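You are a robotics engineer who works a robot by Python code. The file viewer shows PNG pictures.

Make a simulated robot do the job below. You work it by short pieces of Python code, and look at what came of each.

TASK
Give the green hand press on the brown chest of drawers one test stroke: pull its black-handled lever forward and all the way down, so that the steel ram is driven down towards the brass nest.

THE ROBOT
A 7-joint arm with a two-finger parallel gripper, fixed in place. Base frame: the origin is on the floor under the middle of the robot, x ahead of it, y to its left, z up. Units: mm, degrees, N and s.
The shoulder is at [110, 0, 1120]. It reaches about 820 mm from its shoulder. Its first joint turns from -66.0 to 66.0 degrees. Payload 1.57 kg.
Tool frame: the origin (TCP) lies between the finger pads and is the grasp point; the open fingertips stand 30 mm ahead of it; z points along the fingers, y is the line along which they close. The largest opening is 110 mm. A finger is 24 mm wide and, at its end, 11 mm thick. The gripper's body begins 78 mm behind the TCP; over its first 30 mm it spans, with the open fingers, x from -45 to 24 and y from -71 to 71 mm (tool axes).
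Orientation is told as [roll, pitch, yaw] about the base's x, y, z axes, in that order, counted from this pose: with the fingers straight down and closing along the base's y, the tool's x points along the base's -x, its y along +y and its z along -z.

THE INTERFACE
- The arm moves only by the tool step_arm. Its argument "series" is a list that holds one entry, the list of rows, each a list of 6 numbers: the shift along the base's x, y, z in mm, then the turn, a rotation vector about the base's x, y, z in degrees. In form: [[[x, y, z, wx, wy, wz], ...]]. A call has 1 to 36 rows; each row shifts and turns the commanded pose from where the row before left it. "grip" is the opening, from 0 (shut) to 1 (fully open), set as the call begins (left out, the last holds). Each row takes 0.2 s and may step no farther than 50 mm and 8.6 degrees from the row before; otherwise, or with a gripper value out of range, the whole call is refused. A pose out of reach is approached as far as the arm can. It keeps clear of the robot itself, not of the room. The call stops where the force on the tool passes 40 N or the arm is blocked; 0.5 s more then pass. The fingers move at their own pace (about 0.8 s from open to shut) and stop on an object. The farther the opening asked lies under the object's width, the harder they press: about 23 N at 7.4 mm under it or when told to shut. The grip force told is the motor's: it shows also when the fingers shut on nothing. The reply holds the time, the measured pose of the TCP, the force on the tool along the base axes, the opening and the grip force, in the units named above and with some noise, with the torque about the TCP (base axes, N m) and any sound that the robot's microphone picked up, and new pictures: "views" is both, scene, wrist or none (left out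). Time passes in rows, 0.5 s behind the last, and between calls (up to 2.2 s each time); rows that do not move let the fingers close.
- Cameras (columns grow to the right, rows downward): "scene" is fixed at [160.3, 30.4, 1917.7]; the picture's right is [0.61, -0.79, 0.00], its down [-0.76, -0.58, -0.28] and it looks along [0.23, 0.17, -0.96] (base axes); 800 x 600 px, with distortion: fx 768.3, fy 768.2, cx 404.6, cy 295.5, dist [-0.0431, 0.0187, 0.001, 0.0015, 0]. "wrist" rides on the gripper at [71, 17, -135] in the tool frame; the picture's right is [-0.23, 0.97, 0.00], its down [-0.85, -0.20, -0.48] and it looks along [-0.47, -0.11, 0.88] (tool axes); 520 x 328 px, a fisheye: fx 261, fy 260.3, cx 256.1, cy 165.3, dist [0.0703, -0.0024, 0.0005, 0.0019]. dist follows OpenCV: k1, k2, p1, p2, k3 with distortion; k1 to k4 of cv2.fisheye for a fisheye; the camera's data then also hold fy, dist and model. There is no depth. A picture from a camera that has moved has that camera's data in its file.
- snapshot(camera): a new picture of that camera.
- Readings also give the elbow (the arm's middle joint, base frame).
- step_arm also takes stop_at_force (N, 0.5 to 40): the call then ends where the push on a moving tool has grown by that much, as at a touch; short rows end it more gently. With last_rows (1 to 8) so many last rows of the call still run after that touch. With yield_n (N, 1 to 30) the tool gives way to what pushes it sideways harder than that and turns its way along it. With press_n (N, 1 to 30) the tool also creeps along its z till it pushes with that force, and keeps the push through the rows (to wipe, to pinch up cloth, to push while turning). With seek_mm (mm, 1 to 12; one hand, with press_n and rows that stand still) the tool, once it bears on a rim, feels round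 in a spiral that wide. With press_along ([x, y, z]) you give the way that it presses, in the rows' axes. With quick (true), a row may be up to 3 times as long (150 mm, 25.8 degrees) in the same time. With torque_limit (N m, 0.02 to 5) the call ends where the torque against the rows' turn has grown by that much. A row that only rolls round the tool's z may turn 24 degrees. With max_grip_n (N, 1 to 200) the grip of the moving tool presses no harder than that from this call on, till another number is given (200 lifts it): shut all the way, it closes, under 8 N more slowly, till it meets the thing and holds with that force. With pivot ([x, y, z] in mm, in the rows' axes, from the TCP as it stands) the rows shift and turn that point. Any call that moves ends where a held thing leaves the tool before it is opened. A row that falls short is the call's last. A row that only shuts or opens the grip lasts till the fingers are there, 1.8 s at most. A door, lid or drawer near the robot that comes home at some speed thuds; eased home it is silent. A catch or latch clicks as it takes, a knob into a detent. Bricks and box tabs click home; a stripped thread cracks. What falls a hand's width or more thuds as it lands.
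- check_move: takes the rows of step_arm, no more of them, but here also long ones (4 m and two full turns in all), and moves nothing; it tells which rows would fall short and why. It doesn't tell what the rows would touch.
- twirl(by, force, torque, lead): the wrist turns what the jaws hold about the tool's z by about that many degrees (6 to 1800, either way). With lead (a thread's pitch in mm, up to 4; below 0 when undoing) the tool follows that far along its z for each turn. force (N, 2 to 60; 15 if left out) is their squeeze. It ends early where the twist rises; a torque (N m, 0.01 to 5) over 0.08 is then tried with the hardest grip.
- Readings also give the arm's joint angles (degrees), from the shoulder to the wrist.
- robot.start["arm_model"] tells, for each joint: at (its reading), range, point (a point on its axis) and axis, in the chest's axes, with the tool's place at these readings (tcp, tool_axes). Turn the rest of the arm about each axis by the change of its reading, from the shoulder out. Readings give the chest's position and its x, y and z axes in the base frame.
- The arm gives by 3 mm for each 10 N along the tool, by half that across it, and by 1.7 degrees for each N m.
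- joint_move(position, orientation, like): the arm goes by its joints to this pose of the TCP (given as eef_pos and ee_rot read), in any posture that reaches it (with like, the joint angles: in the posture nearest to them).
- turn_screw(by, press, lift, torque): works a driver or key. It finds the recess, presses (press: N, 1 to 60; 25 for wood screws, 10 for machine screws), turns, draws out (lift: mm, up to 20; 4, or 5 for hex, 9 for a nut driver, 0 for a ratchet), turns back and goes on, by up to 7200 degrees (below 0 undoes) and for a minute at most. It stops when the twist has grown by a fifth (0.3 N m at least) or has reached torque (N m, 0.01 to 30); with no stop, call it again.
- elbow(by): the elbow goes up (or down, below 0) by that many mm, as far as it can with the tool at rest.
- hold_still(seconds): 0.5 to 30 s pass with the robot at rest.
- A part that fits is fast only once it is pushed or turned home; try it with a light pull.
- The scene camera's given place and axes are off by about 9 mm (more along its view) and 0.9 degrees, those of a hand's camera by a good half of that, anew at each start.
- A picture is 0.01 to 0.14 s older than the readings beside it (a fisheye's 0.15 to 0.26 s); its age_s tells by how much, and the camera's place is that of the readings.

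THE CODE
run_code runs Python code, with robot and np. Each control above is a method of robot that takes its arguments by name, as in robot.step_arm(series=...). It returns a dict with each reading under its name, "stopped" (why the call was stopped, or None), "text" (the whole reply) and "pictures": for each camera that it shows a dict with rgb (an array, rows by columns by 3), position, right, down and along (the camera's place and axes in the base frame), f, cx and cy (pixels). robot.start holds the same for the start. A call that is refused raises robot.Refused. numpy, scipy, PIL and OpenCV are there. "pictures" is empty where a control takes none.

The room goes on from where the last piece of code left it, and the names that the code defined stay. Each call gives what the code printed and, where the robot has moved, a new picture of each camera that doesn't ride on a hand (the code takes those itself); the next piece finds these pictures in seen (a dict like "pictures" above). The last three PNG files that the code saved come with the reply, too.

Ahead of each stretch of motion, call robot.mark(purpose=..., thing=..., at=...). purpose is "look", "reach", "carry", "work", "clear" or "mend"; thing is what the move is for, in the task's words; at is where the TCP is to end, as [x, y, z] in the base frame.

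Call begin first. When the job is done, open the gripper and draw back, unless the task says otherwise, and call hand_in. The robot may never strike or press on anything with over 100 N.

Request:
begin()

```text
The code runs in /workdir/runs/start0.
time_s: 0.0
eef_pos: [358.8, 30.3, 1308.7]
ee_rot: [-0.1, 0.0, 0.1]
contact_force: [-0.2, 0.1, 0.6]
torque: [0.04, -0.03, 0.03]
width: 110.1
finger_force: 0.0
joint angles: [-16.7, -1.5, 0.8, 76.7, 0.0, 104.8, 17.5]
elbow: [127.3, 4.4, 1459.1]
chest position: [109.2, -0.6, 1119.1]
chest axes: [[1.0, 0.0004, 0.0], [-0.0004, 1.0, 0.0], [0.0, 0.0, 1.0]]
at 0 s; pictures: scene
```

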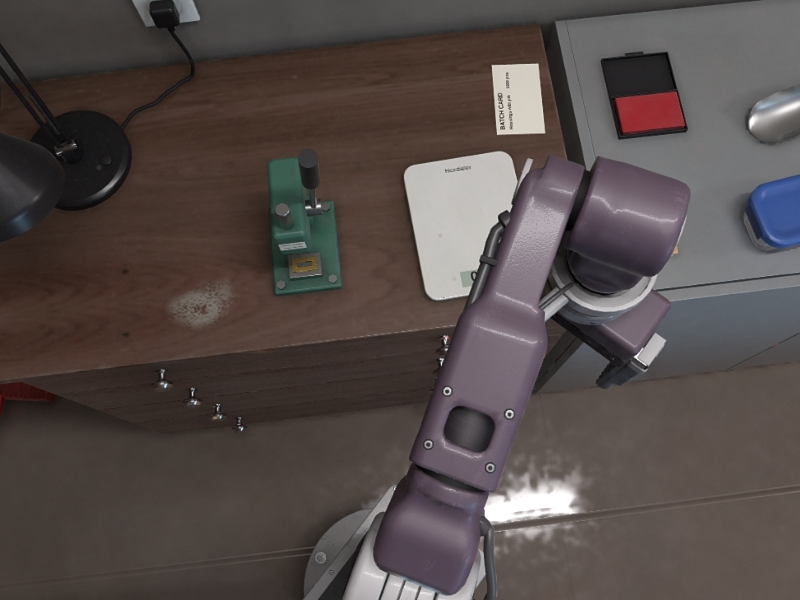

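```python
from PIL import Image
import cv2
print({k:v for k,v in robot.start.items() if k not in ('pictures',)})
s=robot.snapshot(camera='scene'); w=robot.snapshot(camera='wrist')
print(s.keys())
S0=s['pictures']['scene']; W0=w['pictures']['wrist']
print({k:v for k,v in S0.items() if k!='rgb'}); print({k:v for k,v in W0.items() if k!='rgb'})
Image.fromarray(S0['rgb']).crop((240,130,380,310)).resize((980,1260),Image.LANCZOS).save('a.png')
Image.fromarray(W0['rgb']).resize((1040,656),Image.LANCZOS).save('b.png')
```

```text
{'stopped': None, 'text': 'time_s: 0.0\neef_pos: [358.8, 30.3, 1308.7]\nee_rot: [-0.1, 0.0, 0.1]\ncontact_force: [-0.2, 0.1, 0.6]\ntorque: [0.04, -0.03, 0.03]\nwidth: 110.1\nfinger_force: 0.0\njoint angles: [-16.7, -1.5, 0.8, 76.7, 0.0, 104.8, 17.5]\nelbow: [127.3, 4.4, 1459.1]\nchest position: [109.2, -0.6, 1119.1]\nchest axes: [[1.0, 0.0004, 0.0], [-0.0004, 1.0, 0.0], [0.0, 0.0, 1.0]]', 'time_s': 0.0, 'eef_pos': [358.8, 30.3, 1308.7], 'ee_rot': [-0.1, 0.0, 0.1], 'contact_force': [-0.2, 0.1, 0.6], 'torque': [0.04, -0.03, 0.03], 'width': 110.1, 'finger_force': 0.0, 'joint angles': [-16.7, -1.5, 0.8, 76.7, 0.0, 104.8, 17.5], 'elbow': [127.3, 4.4, 1459.1], 'chest position': [109.2, -0.6, 1119.1], 'chest axes': [[1.0, 0.0004, 0.0], [-0.0004, 1.0, 0.0], [0.0, 0.0, 1.0]], 'arm_model': {'at': [-16.72, -1.48, 0.82, 76.72, 0.01, 104.75, 17.49], 'range': [[-64.0, 64.0], [-84.0, 118.0], [-147.0, 147.0], [2.0, 147.0], [-164.0, 164.0], [-115.0, 115.0], [-172.0, 172.0]], 'point': [[0.0, 0.0, -114.0], [0.0, 0.0, 0.0], [-2.5, -0.7, 100.9], [17.4, 5.6, 337.0], [82.7, 26.3, 382.9], [249.4, 30.3, 425.1], [249.4, 30.3, 361.1]], 'axis': [[0.0, 0.0, -1.0], [-0.2876, 0.9577, 0.0], [-0.0247, -0.0074, 0.9997], [-0.3012, 0.9535, -0.0004], [0.9221, 0.2914, 0.2546], [-0.3013, 0.9535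, -0.0003], [0.0001, -0.0002, -1.0]], 'slides': [False, False, False, False, False, False, False], 'tcp': [249.4, 30.3, 188.1], 'tool_axes': [[-1.0, -0.0008, -0.0001], [-0.0008, 1.0, -0.0002], [0.0001, -0.0002, -1.0]]}}
dict_keys(['stopped', 'text', 'taken', 'pictures'])
{'position': array([ 160.3,   30.4, 1917.7]), 'right': array([ 0.6071, -0.7946,  0.    ]), 'down': array([-0.7619, -0.5821, -0.2839]), 'along': array([ 0.2256,  0.1723, -0.9589]), 'f': 768.3, 'cx': 404.6, 'cy': 295.5, 'fy': 768.2, 'dist': array([-0.0431,  0.0187,  0.001 ,  0.0015,  0.    ]), 'model': 'radial', 'age_s': 0.083}
{'position': array([ 288.9,   46.5, 1443.3]), 'right': array([ 2.247e-01,  9.744e-01, -1.000e-04]), 'down': array([ 0.8552, -0.1971,  0.4792]), 'along': array([ 0.4669, -0.1078, -0.8777]), 'f': 261.0, 'cx': 256.1, 'cy': 165.3, 'fy': 260.3, 'dist': array([ 0.0703, -0.0024,  0.0005,  0.0019]), 'model': 'fisheye', 'age_s': 0.209}
at 0 s; pictures: a.png, b.png
```

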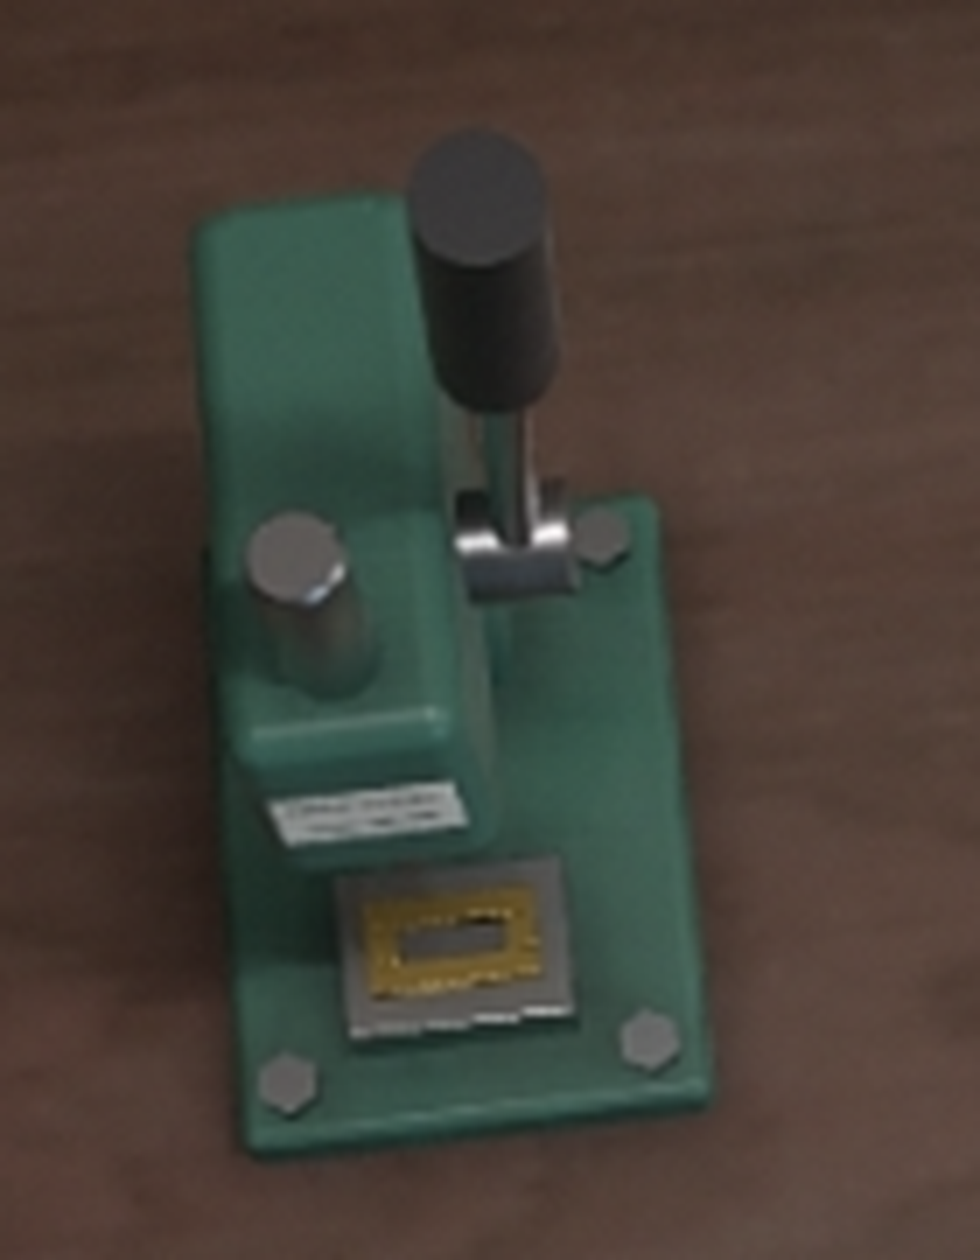

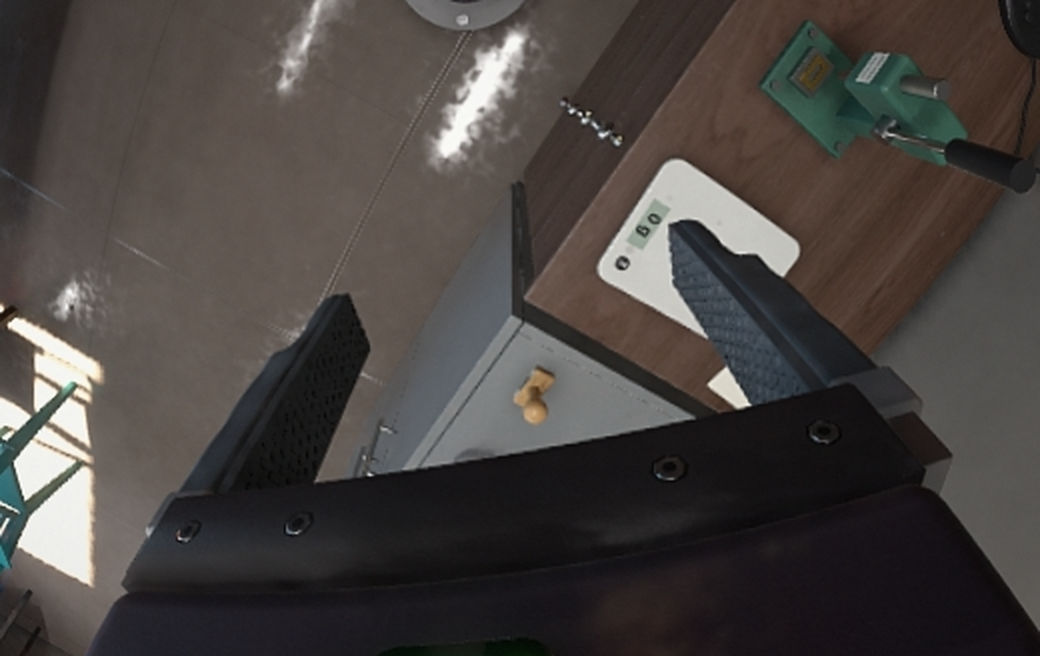

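```python
def avg(cam,n=8):
    ps=[robot.snapshot(camera=cam)['pictures'][cam] for i in range(n)]
    p=dict(ps[-1]); p['rgb']=np.mean([q['rgb'].astype(float) for q in ps],0).clip(0,255).astype(np.uint8)
    p['position']=np.mean([q['position'] for q in ps],0)
    return p
def zoom(p,box,k,name,gamma=0.75,pts=None):
    im=(255*(p['rgb']/255.)**gamma).astype(np.uint8)
    x0,y0,x1,y1=box
    z=np.array(Image.fromarray(im).crop(box).resize(((x1-x0)*k,(y1-y0)*k),Image.BICUBIC))
    for x in range((x0+9)//10*10,x1,10):
        X=int((x-x0+.5)*k); cv2.line(z,(X,0),(X,8),(255,255,0),1); cv2.putText(z,str(x),(X-12,20),0,0.4,(255,255,0),1)
    for y in range((y0+9)//10*10,y1,10):
        Y=int((y-y0+.5)*k); cv2.line(z,(0,Y),(8,Y),(255,255,0),1); cv2.putText(z,str(y),(10,Y+4),0,0.4,(255,255,0),1)
    if pts is not None:
        for u,v in pts: cv2.circle(z,(int((u-x0+.5)*k),int((v-y0+.5)*k)),3,(255,0,0),-1)
    Image.fromarray(z).save(name)
def K(p): return np.array([[p['f'],0,p['cx']],[0,p['fy'],p['cy']],[0,0,1.]])
def RC(p): return np.array([p['right'],p['down'],p['along']],float)
def ray(p,uv):
    a=np.array(uv,float).reshape(1,1,2)
    if p['model']=='fisheye': n=cv2.fisheye.undistortPoints(a,K(p),np.array(p['dist'],float)).ravel()
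    else: n=cv2.undistortPoints(a,K(p),np.array(p['dist'],float)).ravel()
    d=RC(p).T@np.array([n[0],n[1],1]); return np.array(p['position'],float),d/np.linalg.norm(d)
def proj(p,X):
    c=((np.array(X,float).reshape(-1,3)-p['position'])@RC(p).T).reshape(-1,1,3)
    if p['model']=='fisheye': return cv2.fisheye.projectPoints(c,np.zeros(3),np.zeros(3),K(p),np.array(p['dist'],float))[0].reshape(-1,2)
    return cv2.projectPoints(c,np.zeros(3),np.zeros(3),K(p),np.array(p['dist'],float))[0].reshape(-1,2)
def tri(obs):
    A=np.zeros((3,3));b=np.zeros(3);rs=[]
    for p,uv in obs:
        o,d=ray(p,uv);M=np.eye(3)-np.outer(d,d);A+=M;b+=M@o;rs.append((o,M))
    X=np.linalg.solve(A,b); return X,[np.linalg.norm(M@(X-o)) for o,M in rs]
np.set_printoptions(precision=2,suppress=True)
S0=avg('scene');W0=avg('wrist')
zoom(S0,(250,140,360,300),8,'a.png'); zoom(W0,(370,0,520,110),8,'b.png')
```

```text
at 0 s; pictures: a.png, b.png
```

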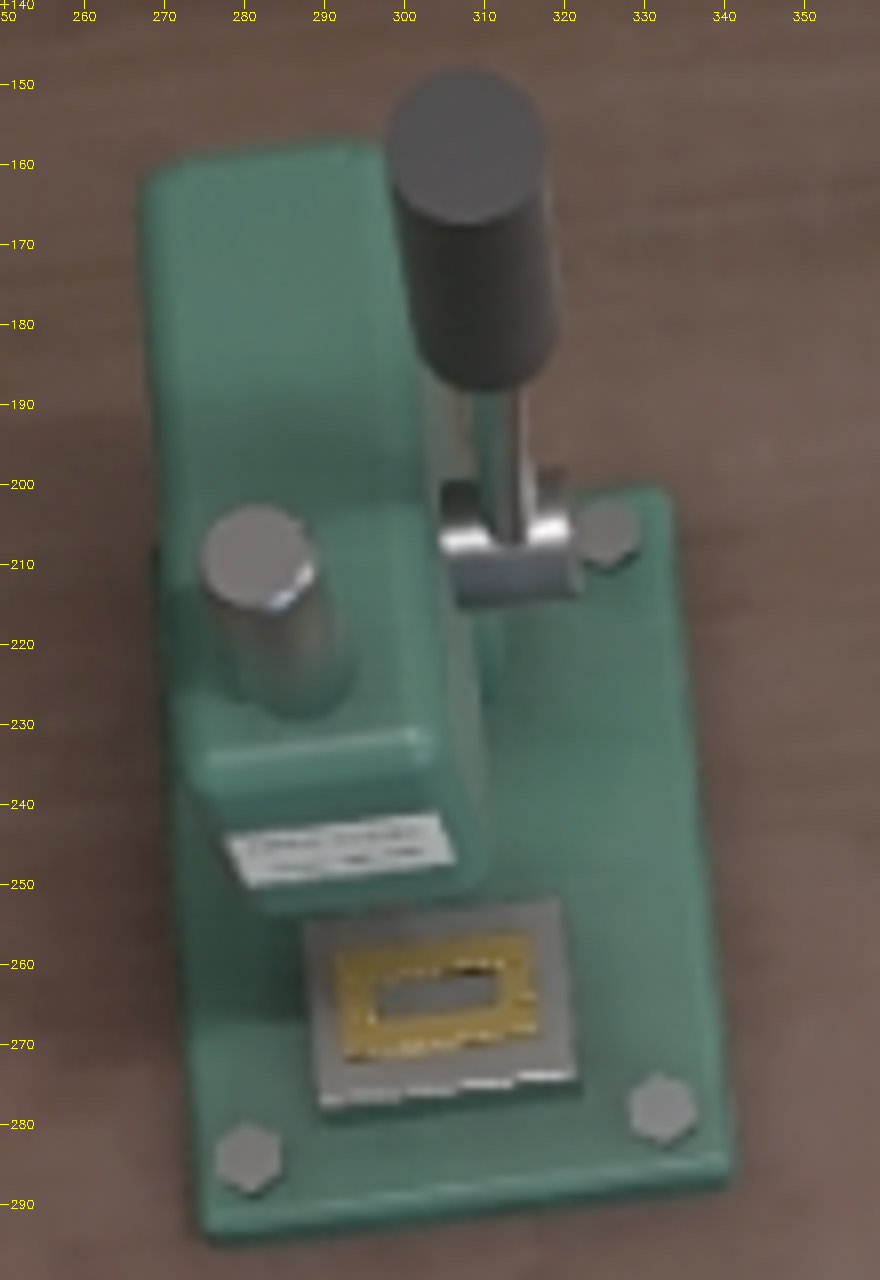

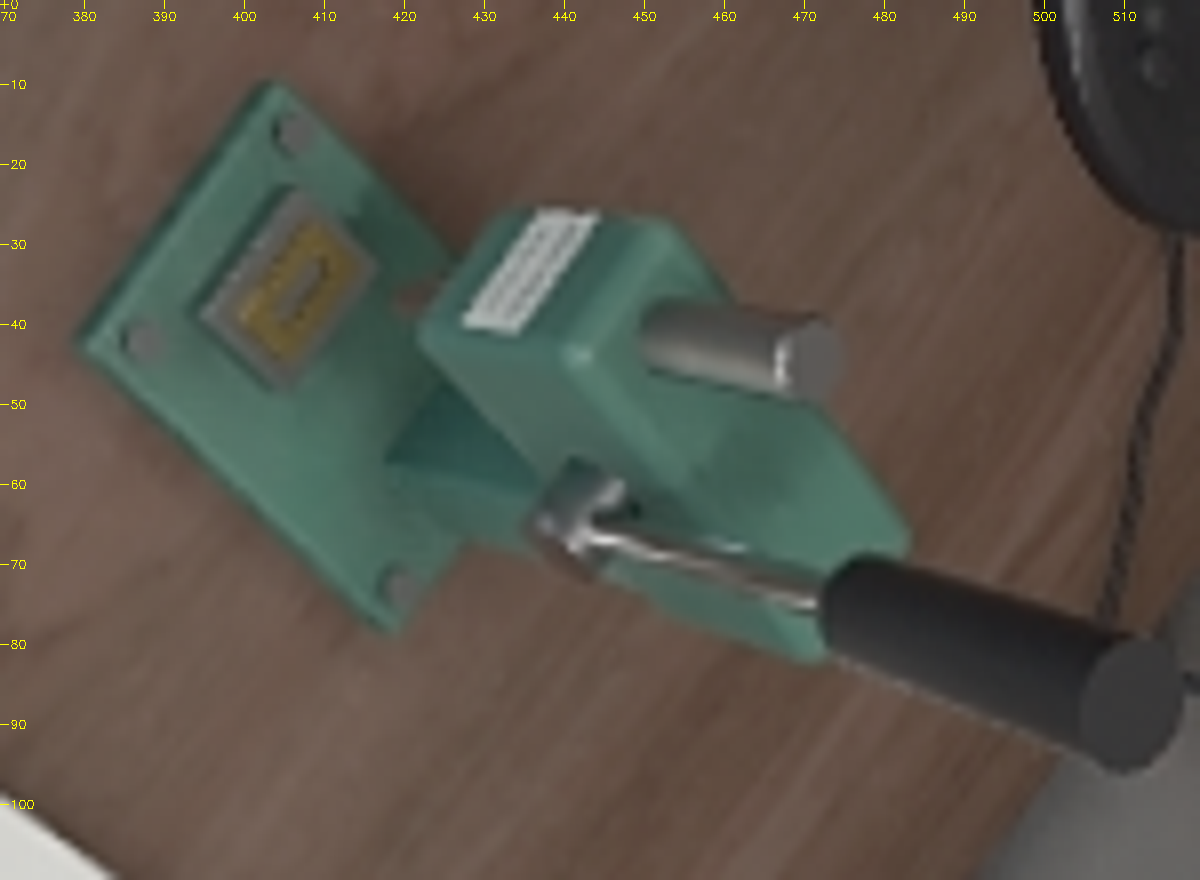

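```python
def sp(x,y): return (250+x/8-.5,140+y/8-.5)
def wp(x,y): return (370+x/8-.5,y/8-.5)
F={'boltFL':(sp(249,1157),wp(294,133)),'boltFR':(sp(662,1108),wp(143,341)),'boltBR':(sp(605,533),wp(402,588)),
'ram':(sp(258,555),wp(812,358)),'htop':(sp(467,145),wp(1132,705)),'hbot':(sp(488,325),wp(868,607)),'hub':(sp(511,540),wp(582,520)),
'nest':(sp(437,995),wp(302,288)),'labTL':(sp(224,833),wp(600,214)),'labTR':(sp(438,815),wp(517,334)),'labBR':(sp(457,862),wp(463,323)),'labBL':(sp(248,888),wp(543,209)),
'plFL':(sp(319,1106),wp(292,188)),'plFR':(sp(578,1077),wp(200,315)),'plBR':(sp(560,899),wp(283,391))}
P={}
for k,(a,b) in F.items():
    X,e=tri([(S0,a),(W0,b)]);P[k]=X;print(k,X,np.round(e,1))
d=P['boltBR']-P['boltFR'];print(d,np.linalg.norm(d),np.degrees(np.arctan2(d[1],d[0])))
d=P['boltFL']-P['boltFR'];print(d,np.linalg.norm(d),np.degrees(np.arctan2(d[1],d[0])))
d=P['htop']-P['hub'];print(d,np.linalg.norm(d))
```

```text
boltFL [302.51 350.42 927.4 ] [1.9 1.9]
boltFR [350.16 298.6  934.  ] [2.1 2.1]
boltBR [425.72 374.73 927.89] [3.3 3.3]
ram [ 342.92  345.28 1117.84] [2.4 2.4]
htop [ 379.21  322.18 1215.85] [2.2 2.2]
hbot [ 380.33  329.61 1150.48] [2.4 2.4]
hub [ 383.77  342.9  1050.16] [2.5 2.5]
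nest [340.22 337.49 946.76] [2.1 2.1]
labTL [ 319.71  343.91 1057.84] [2.2 2.2]
labTR [ 341.33  319.7  1060.5 ] [1.5 1.5]
labBR [ 340.42  317.92 1044.38] [1.8 1.8]
labBL [ 318.62  341.27 1041.88] [1.7 1.7]
plFL [315.95 345.32 932.38] [1.8 1.8]
plFR [344.54 311.25 941.25] [2. 2.]
plBR [366.72 333.97 940.  ] [2.7 2.7]
[75.56 76.13 -6.1 ] 107.43919752432154 45.216260889348845
[-47.65  51.82  -6.6 ] 70.70880533484257 132.59692074241156
[ -4.55 -20.72 165.69] 167.03902629206442
at 0 s; pictures: none, as the robot has not moved
```

```python
from scipy.spatial.transform import Rotation as Rot
from scipy.optimize import least_squares
R0=np.diag([-1.,1,-1])
def Rof(e): return Rot.from_euler('xyz',e,degrees=True).as_matrix()@R0
def eul(R): return Rot.from_matrix(R@R0.T).as_euler('xyz',degrees=True)
def rv(Ra,Rb): return Rot.from_matrix(Rb@Ra.T).as_rotvec(degrees=True)
def rows_of(poses):
    return [list(map(float,np.r_[b[0]-a[0],rv(a[1],b[1])])) for a,b in zip(poses[:-1],poses[1:])]
up=np.array([0,0,1.])
def frame(az):
    b=np.array([np.cos(np.radians(az)),np.sin(np.radians(az)),0]); return -b,np.cross(up,b)
def gpose(hub,az,th,rad,al,be):
    f,a=frame(az); th,al,be=np.radians([th,al,be])
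    r=np.cos(th)*up+np.sin(th)*f; t=-np.sin(th)*up+np.cos(th)*f
    h=np.cos(al)*a+np.sin(al)*t
    z=np.cos(be)*h-np.sin(be)*r; x=np.sin(be)*h+np.cos(be)*r
    return hub+rad*r,np.c_[x,np.cross(z,x),z]
cur=(np.array(robot.start['eef_pos']),Rof(robot.start['ee_rot']))
hub=np.array([386,338,1050.])
for al,be in [(0,0),(0,20),(0,35),(20,0),(20,20),(20,35),(35,35),(35,50),(50,50)]:
    ps=[cur]+[gpose(hub,44,th,135,al,be) for th in range(0,140,10)]
    r=robot.check_move(series=[rows_of(ps)])
    print(al,be,r['text'][:700]);print()
```

```text
0 0 every row is in reach

0 20 every row is in reach

0 35 every row is in reach

20 0 would fall short: row 1 (row 1: joint 6 at its end (1 is at the shoulder); short by 259.0 mm and 73.0 degrees; another posture of the arm reaches the last pose)

20 20 every row is in reach

20 35 every row is in reach

35 35 would fall short: row 1, 11, 12, 13, 14 (row 1: joint 6 at its end (1 is at the shoulder); short by 108.0 mm and 18.0 degrees; another posture of the arm reaches the last pose)

35 50 would fall short: row 1, 9, 10, 11, 12, 13, 14 (row 1: joint 6 at its end (1 is at the shoulder); short by 20.0 mm and 3.0 degrees; another posture of the arm reaches the last pose)

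50 50 would fall short: row 1, 2, 9, 10, 11, 12, 13, 14 (row 1: joint 6 at its end (1 is at the shoulder); short by 109.0 mm and 13.0 degrees; another posture of the arm reaches the last pose)
at 0 s; pictures: scene
```

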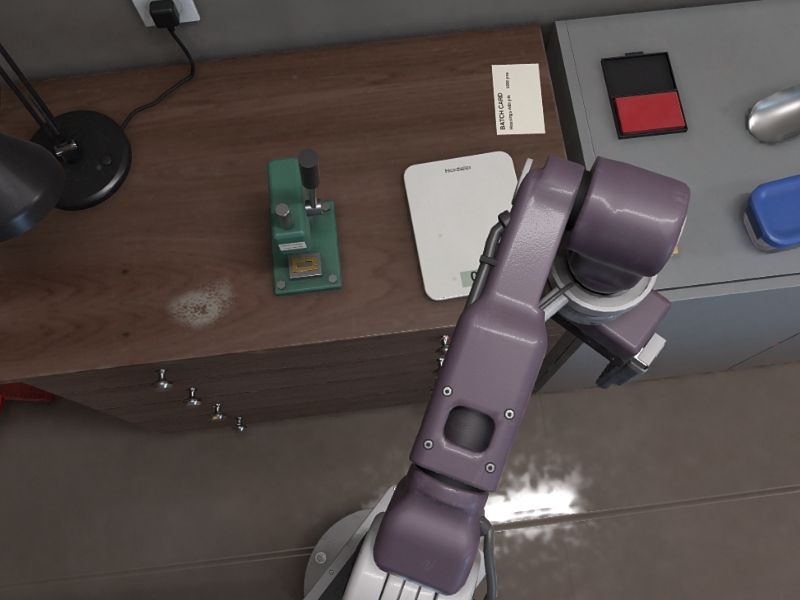

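```python
print(r.keys())
AM=robot.start['arm_model'];CH=np.array(robot.start['chest position'])
q0=np.array(AM['at']);RG=np.array(AM['range']);PT=np.array(AM['point']);AX=np.array(AM['axis']);AX/=np.linalg.norm(AX,axis=1)[:,None]
def fk(q):
    R=np.eye(3);t=np.zeros(3);pts=[]
    for i in range(7):
        pts.append(R@PT[i]+t+CH)
        Ri=Rot.from_rotvec(AX[i]*np.radians(q[i]-q0[i])).as_matrix()
        t=R@(PT[i]-Ri@PT[i])+t;R=R@Ri
    return R@np.array(AM['tcp'])+t+CH,R@np.array(AM['tool_axes']).T,np.array(pts)
def ik(pose,qi):
    mid=RG.mean(1);hw=(RG[:,1]-RG[:,0])/2
    def res(q):
        p,R,_=fk(q);return np.r_[p-pose[0],3*rv(R,pose[1]),0.01*(q-qi),1.0*((q-mid)/hw)**5]
    s=least_squares(res,np.clip(qi,RG[:,0]+.1,RG[:,1]-.1),bounds=(RG[:,0],RG[:,1]));return s.x,np.linalg.norm(s.fun[:6])
for al,be in [(0,0),(0,20),(10,15),(20,20),(15,30)]:
    q=q0.copy();print(al,be)
    for th in range(0,140,15):
        ps=gpose(hub,44,th,135,al,be);q,e=ik(ps,q);pts=fk(q)[2]
        if th%30==0: print(th,np.round(q),round(e,1),'elb',np.round(pts[3]),'wr',np.round(pts[5]))
```

```text
dict_keys(['stopped', 'text', 'would fall short', 'pictures'])
0 0
0 [-5. 51. 33. 72. 60. 93. 64.] 0.0 elb [ 384.   40. 1311.] wr [ 551.  167. 1185.]
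30 [11. 51. 52. 94. 50. 80. 28.] 0.0 elb [ 381.  -32. 1317.] wr [ 502.  121. 1167.]
60 [ 21.  59.  60. 107.  42.  69.  -7.] 0.0 elb [ 394.  -82. 1281.] wr [ 467.   86. 1117.]
90 [ 24.  72.  63. 112.  30.  59. -37.] 0.0 elb [ 415. -110. 1210.] wr [ 454.   74. 1050.]
120 [ 22.  85.  62. 105.  18.  57. -64.] 0.0 elb [ 430. -104. 1137.] wr [467.  86. 982.]
0 20
0 [-13.  42.  24.  69.  52.  91.  71.] 0.0 elb [ 343.   63. 1354.] wr [ 541.  178. 1266.]
30 [  5.  32.  35. 100.  57.  76.  26.] 0.0 elb [ 306.   -1. 1394.] wr [ 463.  103. 1237.]
60 [ 18.  39.  42. 121.  63.  65. -26.] 0.0 elb [ 331.  -52. 1368.] wr [ 406.   48. 1158.]
90 [ 23.  62.  43. 125.  61.  56. -73.] 0.0 elb [ 400. -102. 1257.] wr [ 385.   28. 1050.]
120 [ 21.  84.  44. 111.  49.  59. -99.] 0.0 elb [ 430. -104. 1133.] wr [406.  48. 942.]
10 15
0 [-10.  51.  38.  57.  44.  99.  76.] 0.0 elb [ 378.   66. 1312.] wr [ 571.  203. 1246.]
30 [10. 41. 53. 91. 41. 77. 37.] 0.0 elb [ 344.  -18. 1361.] wr [ 497.  132. 1240.]
60 [ 25.  44.  62. 115.  44.  58.  -6.] 0.0 elb [ 341.  -81. 1351.] wr [ 435.   72. 1183.]
90 [ 31.  64.  65. 126.  41.  40. -47.] 0.0 elb [ 384. -140. 1257.] wr [ 401.   39. 1090.]
120 [ 31.  86.  62. 120.  30.  36. -79.] 0.0 elb [ 409. -156. 1131.] wr [406.  44. 986.]
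20 20
0 [-14.  58.  51.  42.  28. 108.  85.] 0.0 elb [ 391.   90. 1282.] wr [ 586.  240. 1266.]
30 [11. 44. 66. 87. 24. 76. 50.] 0.0 elb [ 351.  -22. 1354.] wr [ 501.  158. 1275.]
60 [ 31.  44.  78. 116.  28.  49.  11.] 0.0 elb [ 326.  -99. 1358.] wr [ 424.   84. 1224.]
90 [ 37.  62.  78. 134.  31.  23. -34.] 0.0 elb [ 364. -162. 1272.] wr [ 376.   37. 1126.]
120 [ 38.  88.  68. 130.  29.  17. -79.] 0.0 elb [ 390. -188. 1120.] wr [ 369.   31. 1008.]
15 30
0 [-16.  49.  37.  49.  32. 103.  81.] 0.0 elb [ 361.   91. 1325.] wr [ 562.  232. 1303.]
30 [ 5. 29. 47. 93. 38. 73. 39.] 0.0 elb [ 292.    2. 1403.] wr [ 466.  139. 1296.]
60 [ 25.  28.  55. 122.  56.  52. -16.] 0.0 elb [ 273.  -51. 1410.] wr [ 385.   61. 1223.]
90 [ 32.  57.  55. 137.  74.  35. -85.] 0.0 elb [ 367. -137. 1289.] wr [ 341.   19. 1103.]
120 [  33.   88.   49.  126.   64.   37. -122.] 0.0 elb [ 404. -165. 1113.] wr [347.  24. 969.]
at 0 s; pictures: none, as the robot has not moved
```

```python
def ease(n,ramp=0.25):
    t=(np.arange(n)+.5)/n; v=np.minimum(1,np.minimum(t,1-t)/ramp); v=np.sin(v*np.pi/2); return np.r_[0,np.cumsum(v)/v.sum()]
def interp(a,b,n):
    w=rv(a[1],b[1]); return [(a[0]+(b[0]-a[0])*s,Rot.from_rotvec(w*s,degrees=True).as_matrix()@a[1]) for s in ease(n)]
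AL,BE=10,8
g=gpose(hub,44,4,133,AL,BE); pre=(g[0]-130*g[1][:,2],g[1])
rows=rows_of(interp(cur,pre,16))
print(pre[0],eul(pre[1]),max(np.linalg.norm(r[3:]) for r in rows))
c=robot.check_move(series=[rows+rows_of([pre]+[gpose(hub,44,th,133,AL,BE) for th in range(0,140,10)])]);print(c['text'])
if 'every row' in c['text']:
    robot.mark(purpose='reach',thing='black-handled lever of the green hand press',at=list(map(float,pre[0])))
    r=robot.step_arm(series=[rows],grip=0.7);print(r['text']);cmd=pre
    W1=avg('wrist');zoom(W1,(0,0,520,328),2,'a.png')
```

```text
[ 482.53  254.97 1202.28] [ 24.49  80.46 -11.79] 6.598611087609276
would fall short: row 5, 6, 7, 8, 9, 10, 11, 12, 13, 14, 15, 16 (row 5: joint 6 at its end (1 is at the shoulder); short by 18.0 mm and 5.0 degrees; another posture of the arm reaches the last pose)
at 0 s; pictures: scene
```

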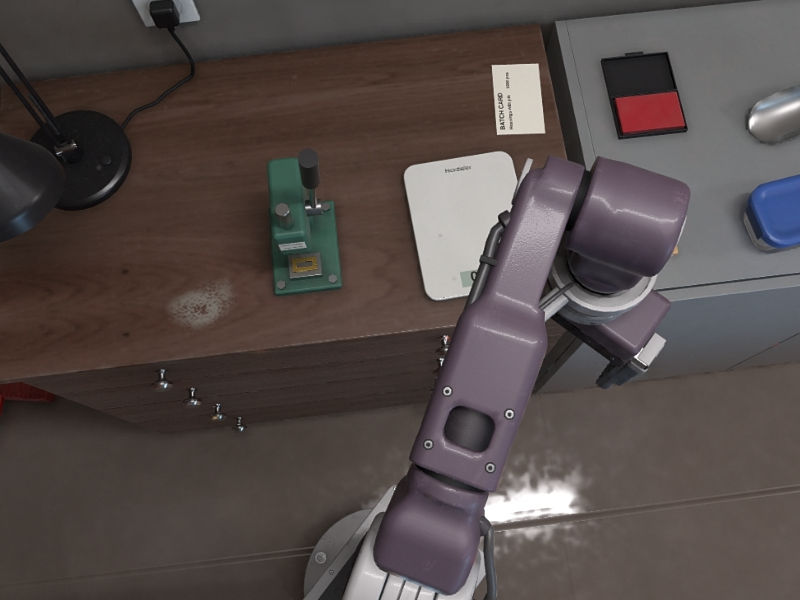

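```python
def toolR(az,pitch):
    az,pitch=np.radians([az,pitch]);h=np.array([np.cos(az),np.sin(az),0])
    z=np.cos(pitch)*h-np.sin(pitch)*up;x=np.sin(pitch)*h+np.cos(pitch)*up
    return np.c_[x,np.cross(z,x),z]
Rs=Rof(robot.start['ee_rot']);CT=Rs.T@(W0['position']-cur[0]);CR=Rs.T@RC(W0).T
def camat(ps):
    p=dict(W0);p['position']=ps[0]+ps[1]@CT;M=ps[1]@CR;p['right'],p['down'],p['along']=M.T;return p
for AL,BE in [(0,0),(5,5),(8,8),(10,8)]:
  for via in [(np.array([435,245,1215.]),toolR(125,20)),(np.array([445,265,1205.]),toolR(130,15))]:
    g=gpose(hub,44,4,133,AL,BE)
    ps=interp(cur,via,16)+interp(via,g,5)[1:]+[gpose(hub,44,th,133,AL,BE) for th in range(10,140,10)]
    c=robot.check_move(series=[rows_of(ps)]);print(AL,BE,via[0],c['text'])
    q=q0.copy();j6=[]
    for p in ps: q,e=ik(p,q);j6.append(round(q[5]))
    print(j6)
for via in [(np.array([435,245,1215.]),toolR(125,20)),(np.array([445,265,1205.]),toolR(130,15))]:
    print({k:proj(camat(via),P[k])[0].round() for k in ['htop','hbot','hub','ram','nest','boltFR']})
```

```text
0 0 [ 435.  245. 1215.] every row is in reach
[105, 106, 108, 110, 112, 113, 113, 111, 109, 105, 101, 97, 92, 87, 83, 79, 78, 76, 73, 71, 69, 68, 66, 63, 60, 57, 55, 53, 52, 51, 51, 51, 52, 54, 56]
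0 0 [ 445.  265. 1205.] every row is in reach
[105, 106, 108, 110, 113, 114, 114, 113, 110, 108, 104, 100, 96, 91, 87, 84, 83, 80, 76, 72, 69, 67, 65, 62, 59, 57, 55, 53, 52, 51, 51, 51, 52, 54, 56]
5 5 [ 435.  245. 1215.] every row is in reach
[105, 106, 108, 110, 112, 113, 113, 111, 109, 105, 101, 97, 92, 87, 83, 79, 78, 77, 76, 75, 75, 75, 72, 67, 62, 58, 53, 50, 46, 44, 42, 42, 42, 44, 46]
5 5 [ 445.  265. 1205.] every row is in reach
[105, 106, 108, 110, 113, 114, 114, 113, 110, 108, 104, 100, 96, 91, 87, 84, 83, 81, 79, 77, 75, 74, 71, 66, 62, 57, 53, 49, 46, 44, 42, 42, 42, 43, 46]
8 8 [ 435.  245. 1215.] every row is in reach
[105, 106, 108, 110, 112, 113, 113, 111, 109, 105, 101, 97, 92, 87, 83, 79, 78, 78, 78, 78, 78, 79, 75, 69, 64, 58, 53, 48, 43, 40, 37, 36, 36, 37, 40]
8 8 [ 445.  265. 1205.] every row is in reach
[105, 106, 108, 110, 113, 114, 114, 113, 110, 108, 104, 100, 96, 91, 87, 84, 83, 82, 81, 80, 79, 78, 75, 69, 63, 58, 53, 48, 43, 40, 37, 36, 36, 37, 40]
10 8 [ 435.  245. 1215.] every row is in reach
[105, 106, 108, 110, 112, 113, 113, 111, 109, 105, 101, 97, 92, 87, 83, 79, 78, 78, 79, 79, 81, 82, 78, 72, 66, 60, 54, 49, 44, 40, 36, 34, 34, 35, 37]
10 8 [ 445.  265. 1205.] every row is in reach
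[105, 106, 108, 110, 113, 114, 114, 113, 110, 108, 104, 100, 96, 91, 87, 84, 83, 83, 82, 81, 81, 81, 78, 72, 66, 60, 54, 49, 44, 40, 36, 34, 34, 35, 37]
{'htop': array([245.,  80.]), 'hbot': array([265., 131.]), 'hub': array([286., 180.]), 'ram': array([250., 136.]), 'nest': array([269., 211.]), 'boltFR': array([265., 236.])}
{'htop': array([231.,  86.]), 'hbot': array([255., 141.]), 'hub': array([280., 196.]), 'ram': array([244., 147.]), 'nest': array([266., 228.]), 'boltFR': array([259., 252.])}
at 0 s; pictures: scene
```

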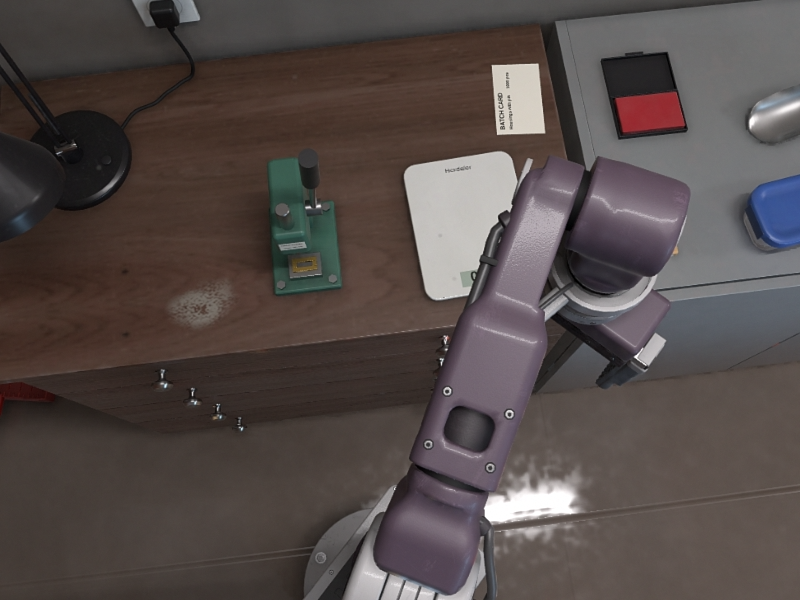

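```python
via=(np.array([438,250,1212.]),toolR(127,18))
w=rv(cur[1],via[1])
ps=[(cur[0]+(via[0]-cur[0])*(s+0.35*s*(1-s)),Rot.from_rotvec(w*s,degrees=True).as_matrix()@cur[1]) for s in ease(15)]
rows=rows_of(ps)
c=robot.check_move(series=[rows]);print(c['text'],max(np.linalg.norm(r[3:]) for r in rows))
if 'every row' in c['text']:
    robot.mark(purpose='reach',thing='black-handled lever of the green hand press',at=list(map(float,via[0])))
    r=robot.step_arm(series=[rows],grip=0.7);print(r['text']);cmd=via
    W1=avg('wrist');zoom(W1,(0,0,520,328),2,'a.png');zoom(W1,(190,60,350,260),6,'b.png')
```

```text
every row is in reach 7.091676655308495
time_s: 3.5
eef_pos: [438.8, 249.7, 1211.8]
ee_rot: [-0.3, 71.9, -53.3]
contact_force: [-0.1, -0.7, -0.8]
torque: [0.04, -0.01, -0.02]
width: 77.0
finger_force: 0.1
joint angles: [-5.6, 39.9, 10.8, 65.1, 59.3, 104.9, 69.2]
elbow: [344.5, 27.7, 1359.7]
joints allow a turn about the tool's z of: [100.0, -320.0]
chest position: [109.2, -0.6, 1119.1]
chest axes: [[1.0, 0.0, 0.0], [0.0, 1.0, 0.0], [0.0, 0.0, 1.0]]
at 4 s; pictures: scene, a.png, b.png
```

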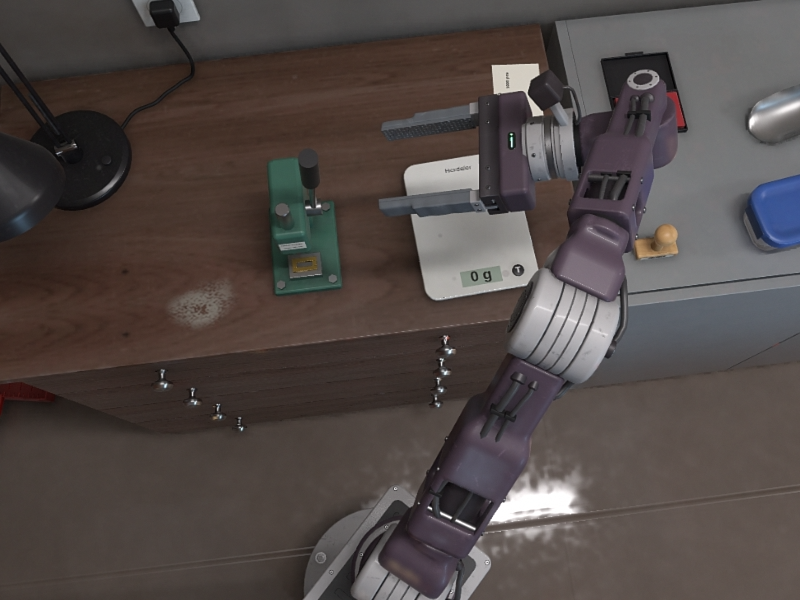

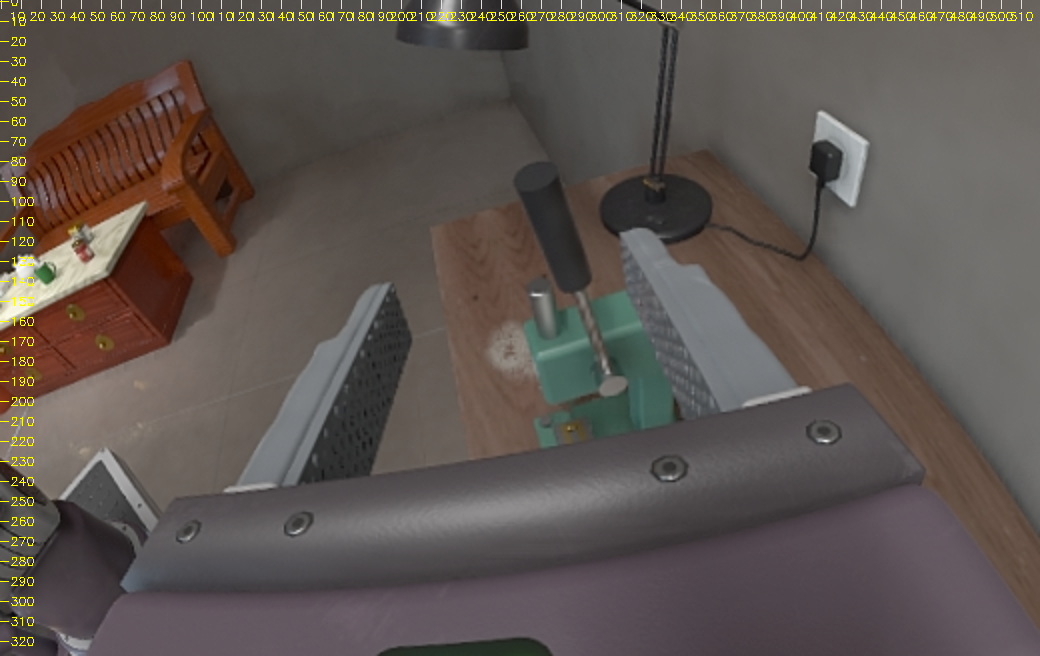

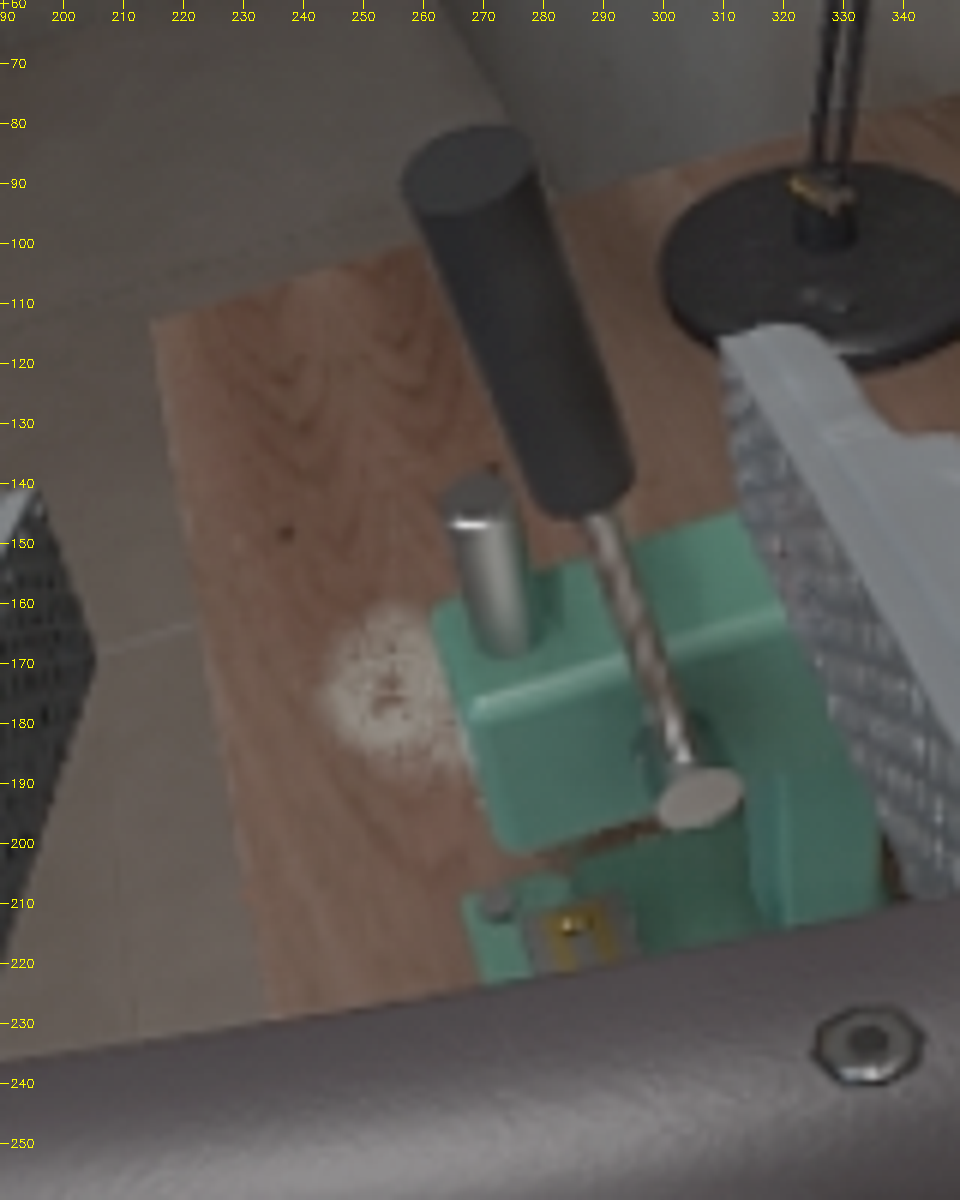

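```python
S1=avg('scene');T1=(np.array(r['eef_pos']),Rof(r['ee_rot']))
def tips(T,wd): return np.array([T[0]+T[1]@np.array([x,s*wd/2,30]) for s in(-1,1) for x in(12,-12)])
zoom(S1,(365,100,475,230),8,'a.png',pts=proj(S1,tips(T1,77)))
zoom(W1,(170,100,340,185),7,'b.png',pts=proj(W1,tips(T1,77)))
zoom(W0,(150,100,370,185),6,'c.png',pts=proj(W0,tips(cur,110)))
```

```text
at 4 s; pictures: a.png, b.png, c.png
```

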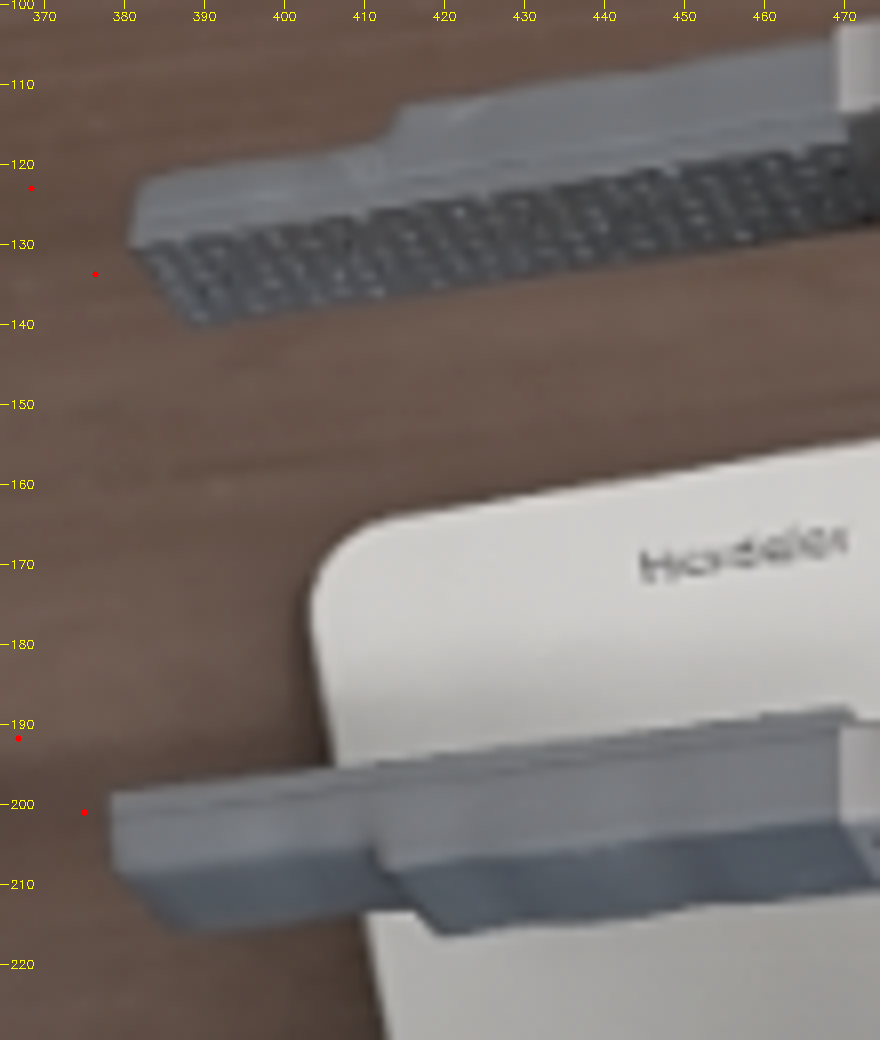

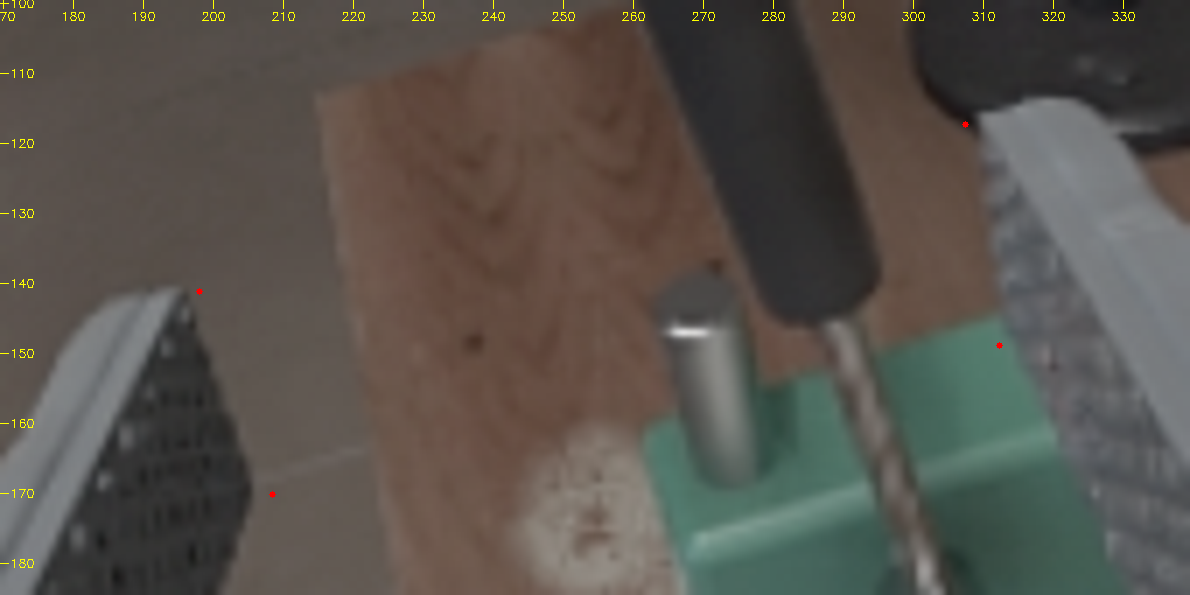

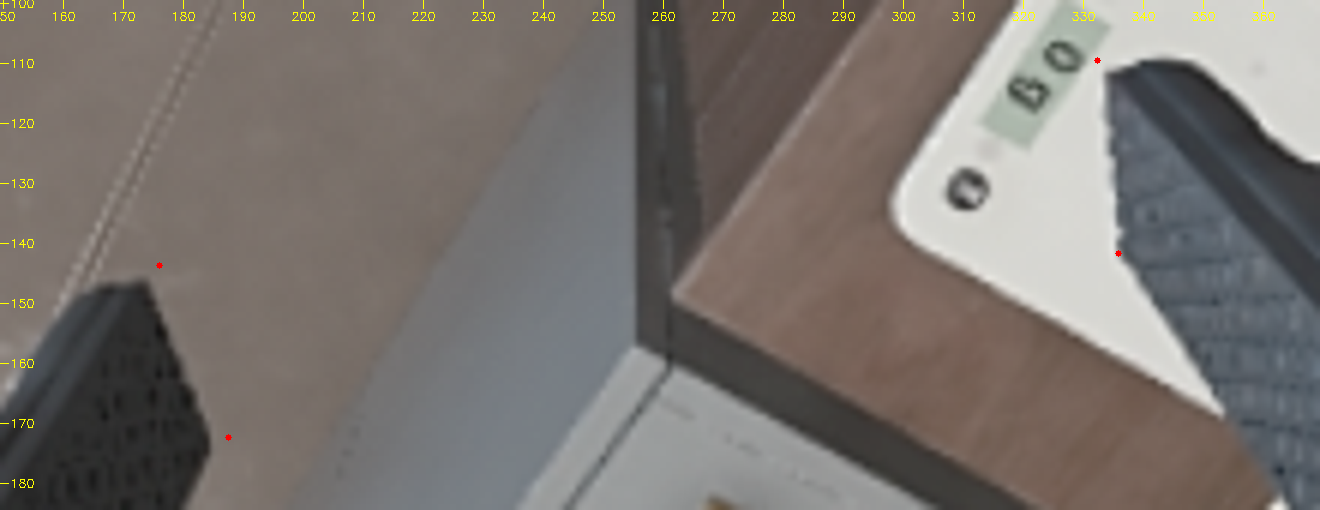

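```python
def w1(x,y): return (190+x/6-.5,60+y/6-.5)
def s1(x,y): return (365+x/8-.5,100+y/8-.5)
def w1b(x,y): return (170+x/7-.5,100+y/7-.5)
def w0c(x,y): return (150+x/6-.5,100+y/6-.5)
def corr(p,d):
    q=dict(p);M=RC(p).T;q['position']=p['position']+M@d[:3];M=M@Rot.from_rotvec(d[3:],degrees=True).as_matrix();q['right'],q['down'],q['along']=M.T;return q
init=dict(hx=388,hy=340,hz=1045,az=44,th=5,Lt=165,Lb=100,ho=10,zb=-120,fF=55,fB=-52,ac=32,wb=35,fr=27,zr=68,zn=-103,fl=46,wl=16,zl1=8,zl2=-8,fp=45,fq=12,wp=22,zp=-110,tz=30,tx=12,tw=0)
names=list(init)
def model(m):
    f,a=frame(m['az']);H=np.array([m['hx'],m['hy'],m['hz']]);L=lambda u,v,w:H+u*f+v*a+w*up
    r=np.cos(np.radians(m['th']))*up+np.sin(np.radians(m['th']))*f;c=m['ac']
    D=dict(hub=H,hubo=L(0,-m['ho'],0),htop=H+m['Lt']*r,hbot=H+m['Lb']*r,boltFL=L(m['fF'],c+m['wb'],m['zb']),boltFR=L(m['fF'],c-m['wb'],m['zb']),boltBR=L(m['fB'],c-m['wb'],m['zb']),
      ram=L(m['fr'],c,m['zr']),nest=L(m['fr'],c,m['zn']),labTL=L(m['fl'],c+m['wl'],m['zl1']),labTR=L(m['fl'],c-m['wl'],m['zl1']),labBL=L(m['fl'],c+m['wl'],m['zl2']),labBR=L(m['fl'],c-m['wl'],m['zl2']),
      plFL=L(m['fp'],c+m['wp'],m['zp']),plFR=L(m['fp'],c-m['wp'],m['zp']),plBR=L(m['fq'],c-m['wp'],m['zp']))
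    for n,T,wd in(('a',cur,110),('b',T1,77)):
        for i,(s,x) in enumerate([(-1,1),(-1,-1),(1,1),(1,-1)]): D[f't{n}{i}']=T[0]+T[1]@np.array([x*m['tx'],s*(wd/2+m['tw']),m['tz']])
    return D
OBS=[]
for k,(a,b) in F.items():
    sg=1.5 if k in('hub','hbot') else 0.5
    OBS+=[(k,'S',a,sg),(k,'W0',b,sg)]
OBS+=[('htop','W1',w1(468,170),.5),('hbot','W1',w1(580,477),1),('hubo','W1',w1(699,797),.4),('ram','W1',w1(477,497),.5),('boltFL','W1',w1(497,903),.7),('nest','W1',w1(577,940),1.5),('hubo','S',sp(573,533),1),('hubo','W0',wp(563,549),1),
 ('tb0','S',s1(110,793),.6),('tb2','S',s1(129,248),.6),('tb3','S',s1(193,330),.8),('tb0','W1',w1b(183,287),1),('tb1','W1',w1b(253,487),1),('tb2','W1',w1b(980,114),1),('tb3','W1',w1b(1005,325),2),
 ('ta0','W0',w0c(146,281),1),('ta1','W0',w0c(211,445),1),('ta2','W0',w0c(1105,73),1),('ta3','W0',w0c(1121,253),1.5)]
FREE={'T':[('S',(517.8,270.2)),('W0',w0c(968,189))],'knot':[('S',(125,271)),('W1',w1b(474,342))]}
fr0={k:tri([({'S':S0,'W0':W0,'W1':W1}[c],uv) for c,uv in v])[0] for k,v in FREE.items()};print(fr0)
def unpack(x):
    n=len(names);m=dict(zip(names,x[:n]));ds,dw,d1=x[n:n+6],x[n+6:n+12],x[n+12:n+18]
    return m,{'S':corr(S0,ds),'W0':corr(W0,dw+d1),'W1':corr(W1,dw)},ds,dw,d1,x[n+18:].reshape(-1,3)
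def res(x):
    m,C,ds,dw,d1,fp=unpack(x);D=model(m);o=[(proj(C[c],D[k])[0]-uv)/sg for k,c,uv,sg in OBS]
    for X,v in zip(fp,FREE.values()): o+=[(proj(C[c],X)[0]-uv)/0.7 for c,uv in v]
    return np.r_[np.concatenate(o),ds/[5,5,8,.55,.55,.55],dw/[3,3,4,.3,.3,.3],d1/[.7,.7,.7,.15,.15,.15],(m['tz']-30)/1.5,(m['tx']-12)/.5,m['tw']/.7]
x0=np.r_[[init[k] for k in names],np.zeros(18),np.concatenate(list(fr0.values()))]
sol=least_squares(res,x0,loss='soft_l1');m,C,ds,dw,d1,fp=unpack(sol.x);sd=np.sqrt(np.diag(np.linalg.inv(sol.jac.T@sol.jac)))
print({k:(round(m[k],1),round(s,1)) for k,s in zip(names,sd)});print(ds,dw,d1,fp,sol.cost)
D=model(m)
for k,c,uv,sg in OBS:
    e=proj(C[c],D[k])[0]-uv
    if np.linalg.norm(e)>0.8: print(k,c,e)
kk=[k for k in D if k[0]!='t']
zoom(S0,(250,140,360,300),6,'a.png',pts=proj(C['S'],[D[k] for k in kk])); zoom(W0,(370,0,520,110),7,'b.png',pts=proj(C['W0'],[D[k] for k in kk]));zoom(W1,(230,60,350,240),6,'c.png',pts=proj(C['W1'],[D[k] for k in kk]))
```

```text
{'T': array([510.67, 111.58, 929.91]), 'knot': array([181.37, 490.37, 948.7 ])}
{'hx': (np.float64(402.0), np.float64(1.1)), 'hy': (np.float64(364.1), np.float64(1.9)), 'hz': (np.float64(1011.0), np.float64(3.0)), 'az': (np.float64(45.3), np.float64(0.4)), 'th': (np.float64(7.4), np.float64(0.3)), 'Lt': (np.float64(185.1), np.float64(2.8)), 'Lb': (np.float64(115.0), np.float64(2.9)), 'ho': (np.float64(-3.2), np.float64(1.5)), 'zb': (np.float64(-139.1), np.float64(3.3)), 'fF': (np.float64(53.2), np.float64(1.4)), 'fB': (np.float64(-61.3), np.float64(1.8)), 'ac': (np.float64(44.9), np.float64(1.2)), 'wb': (np.float64(37.8), np.float64(0.5)), 'fr': (np.float64(31.5), np.float64(1.2)), 'zr': (np.float64(76.3), np.float64(2.4)), 'zn': (np.float64(-123.6), np.float64(3.3)), 'fl': (np.float64(50.1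), np.float64(1.4)), 'wl': (np.float64(17.0), np.float64(0.3)), 'zl1': (np.float64(10.8), np.float64(2.9)), 'zl2': (np.float64(-11.0), np.float64(3.0)), 'fp': (np.float64(47.1), np.float64(1.7)), 'fq': (np.float64(12.8), np.float64(1.8)), 'wp': (np.float64(23.3), np.float64(0.4)), 'zp': (np.float64(-132.9), np.float64(3.8)), 'tz': (np.float64(29.6), np.float64(1.2)), 'tx': (np.float64(11.5), np.float64(0.3)), 'tw': (np.float64(0.4), np.float64(0.5))}
[ -0.35  -1.48 -14.71   0.26  -0.63  -0.88] [-0.89 -0.52  3.07 -0.44  0.35  0.15] [ 0.15 -1.55 -0.23  0.06  0.05  0.03] [[ 542.12  128.46  856.01]
 [ 175.83  507.15 1007.51]] 84.76392382043787
hbot S [ 3.79 -2.09]
hbot W0 [-0.46  3.1 ]
hub S [10.29 -1.15]
hub W0 [-3.98  5.3 ]
nest W1 [1.54 2.13]
tb3 W1 [0.38 0.74]
ta2 W0 [ 0.1  -1.06]
at 4 s; pictures: a.png, b.png, c.png
```

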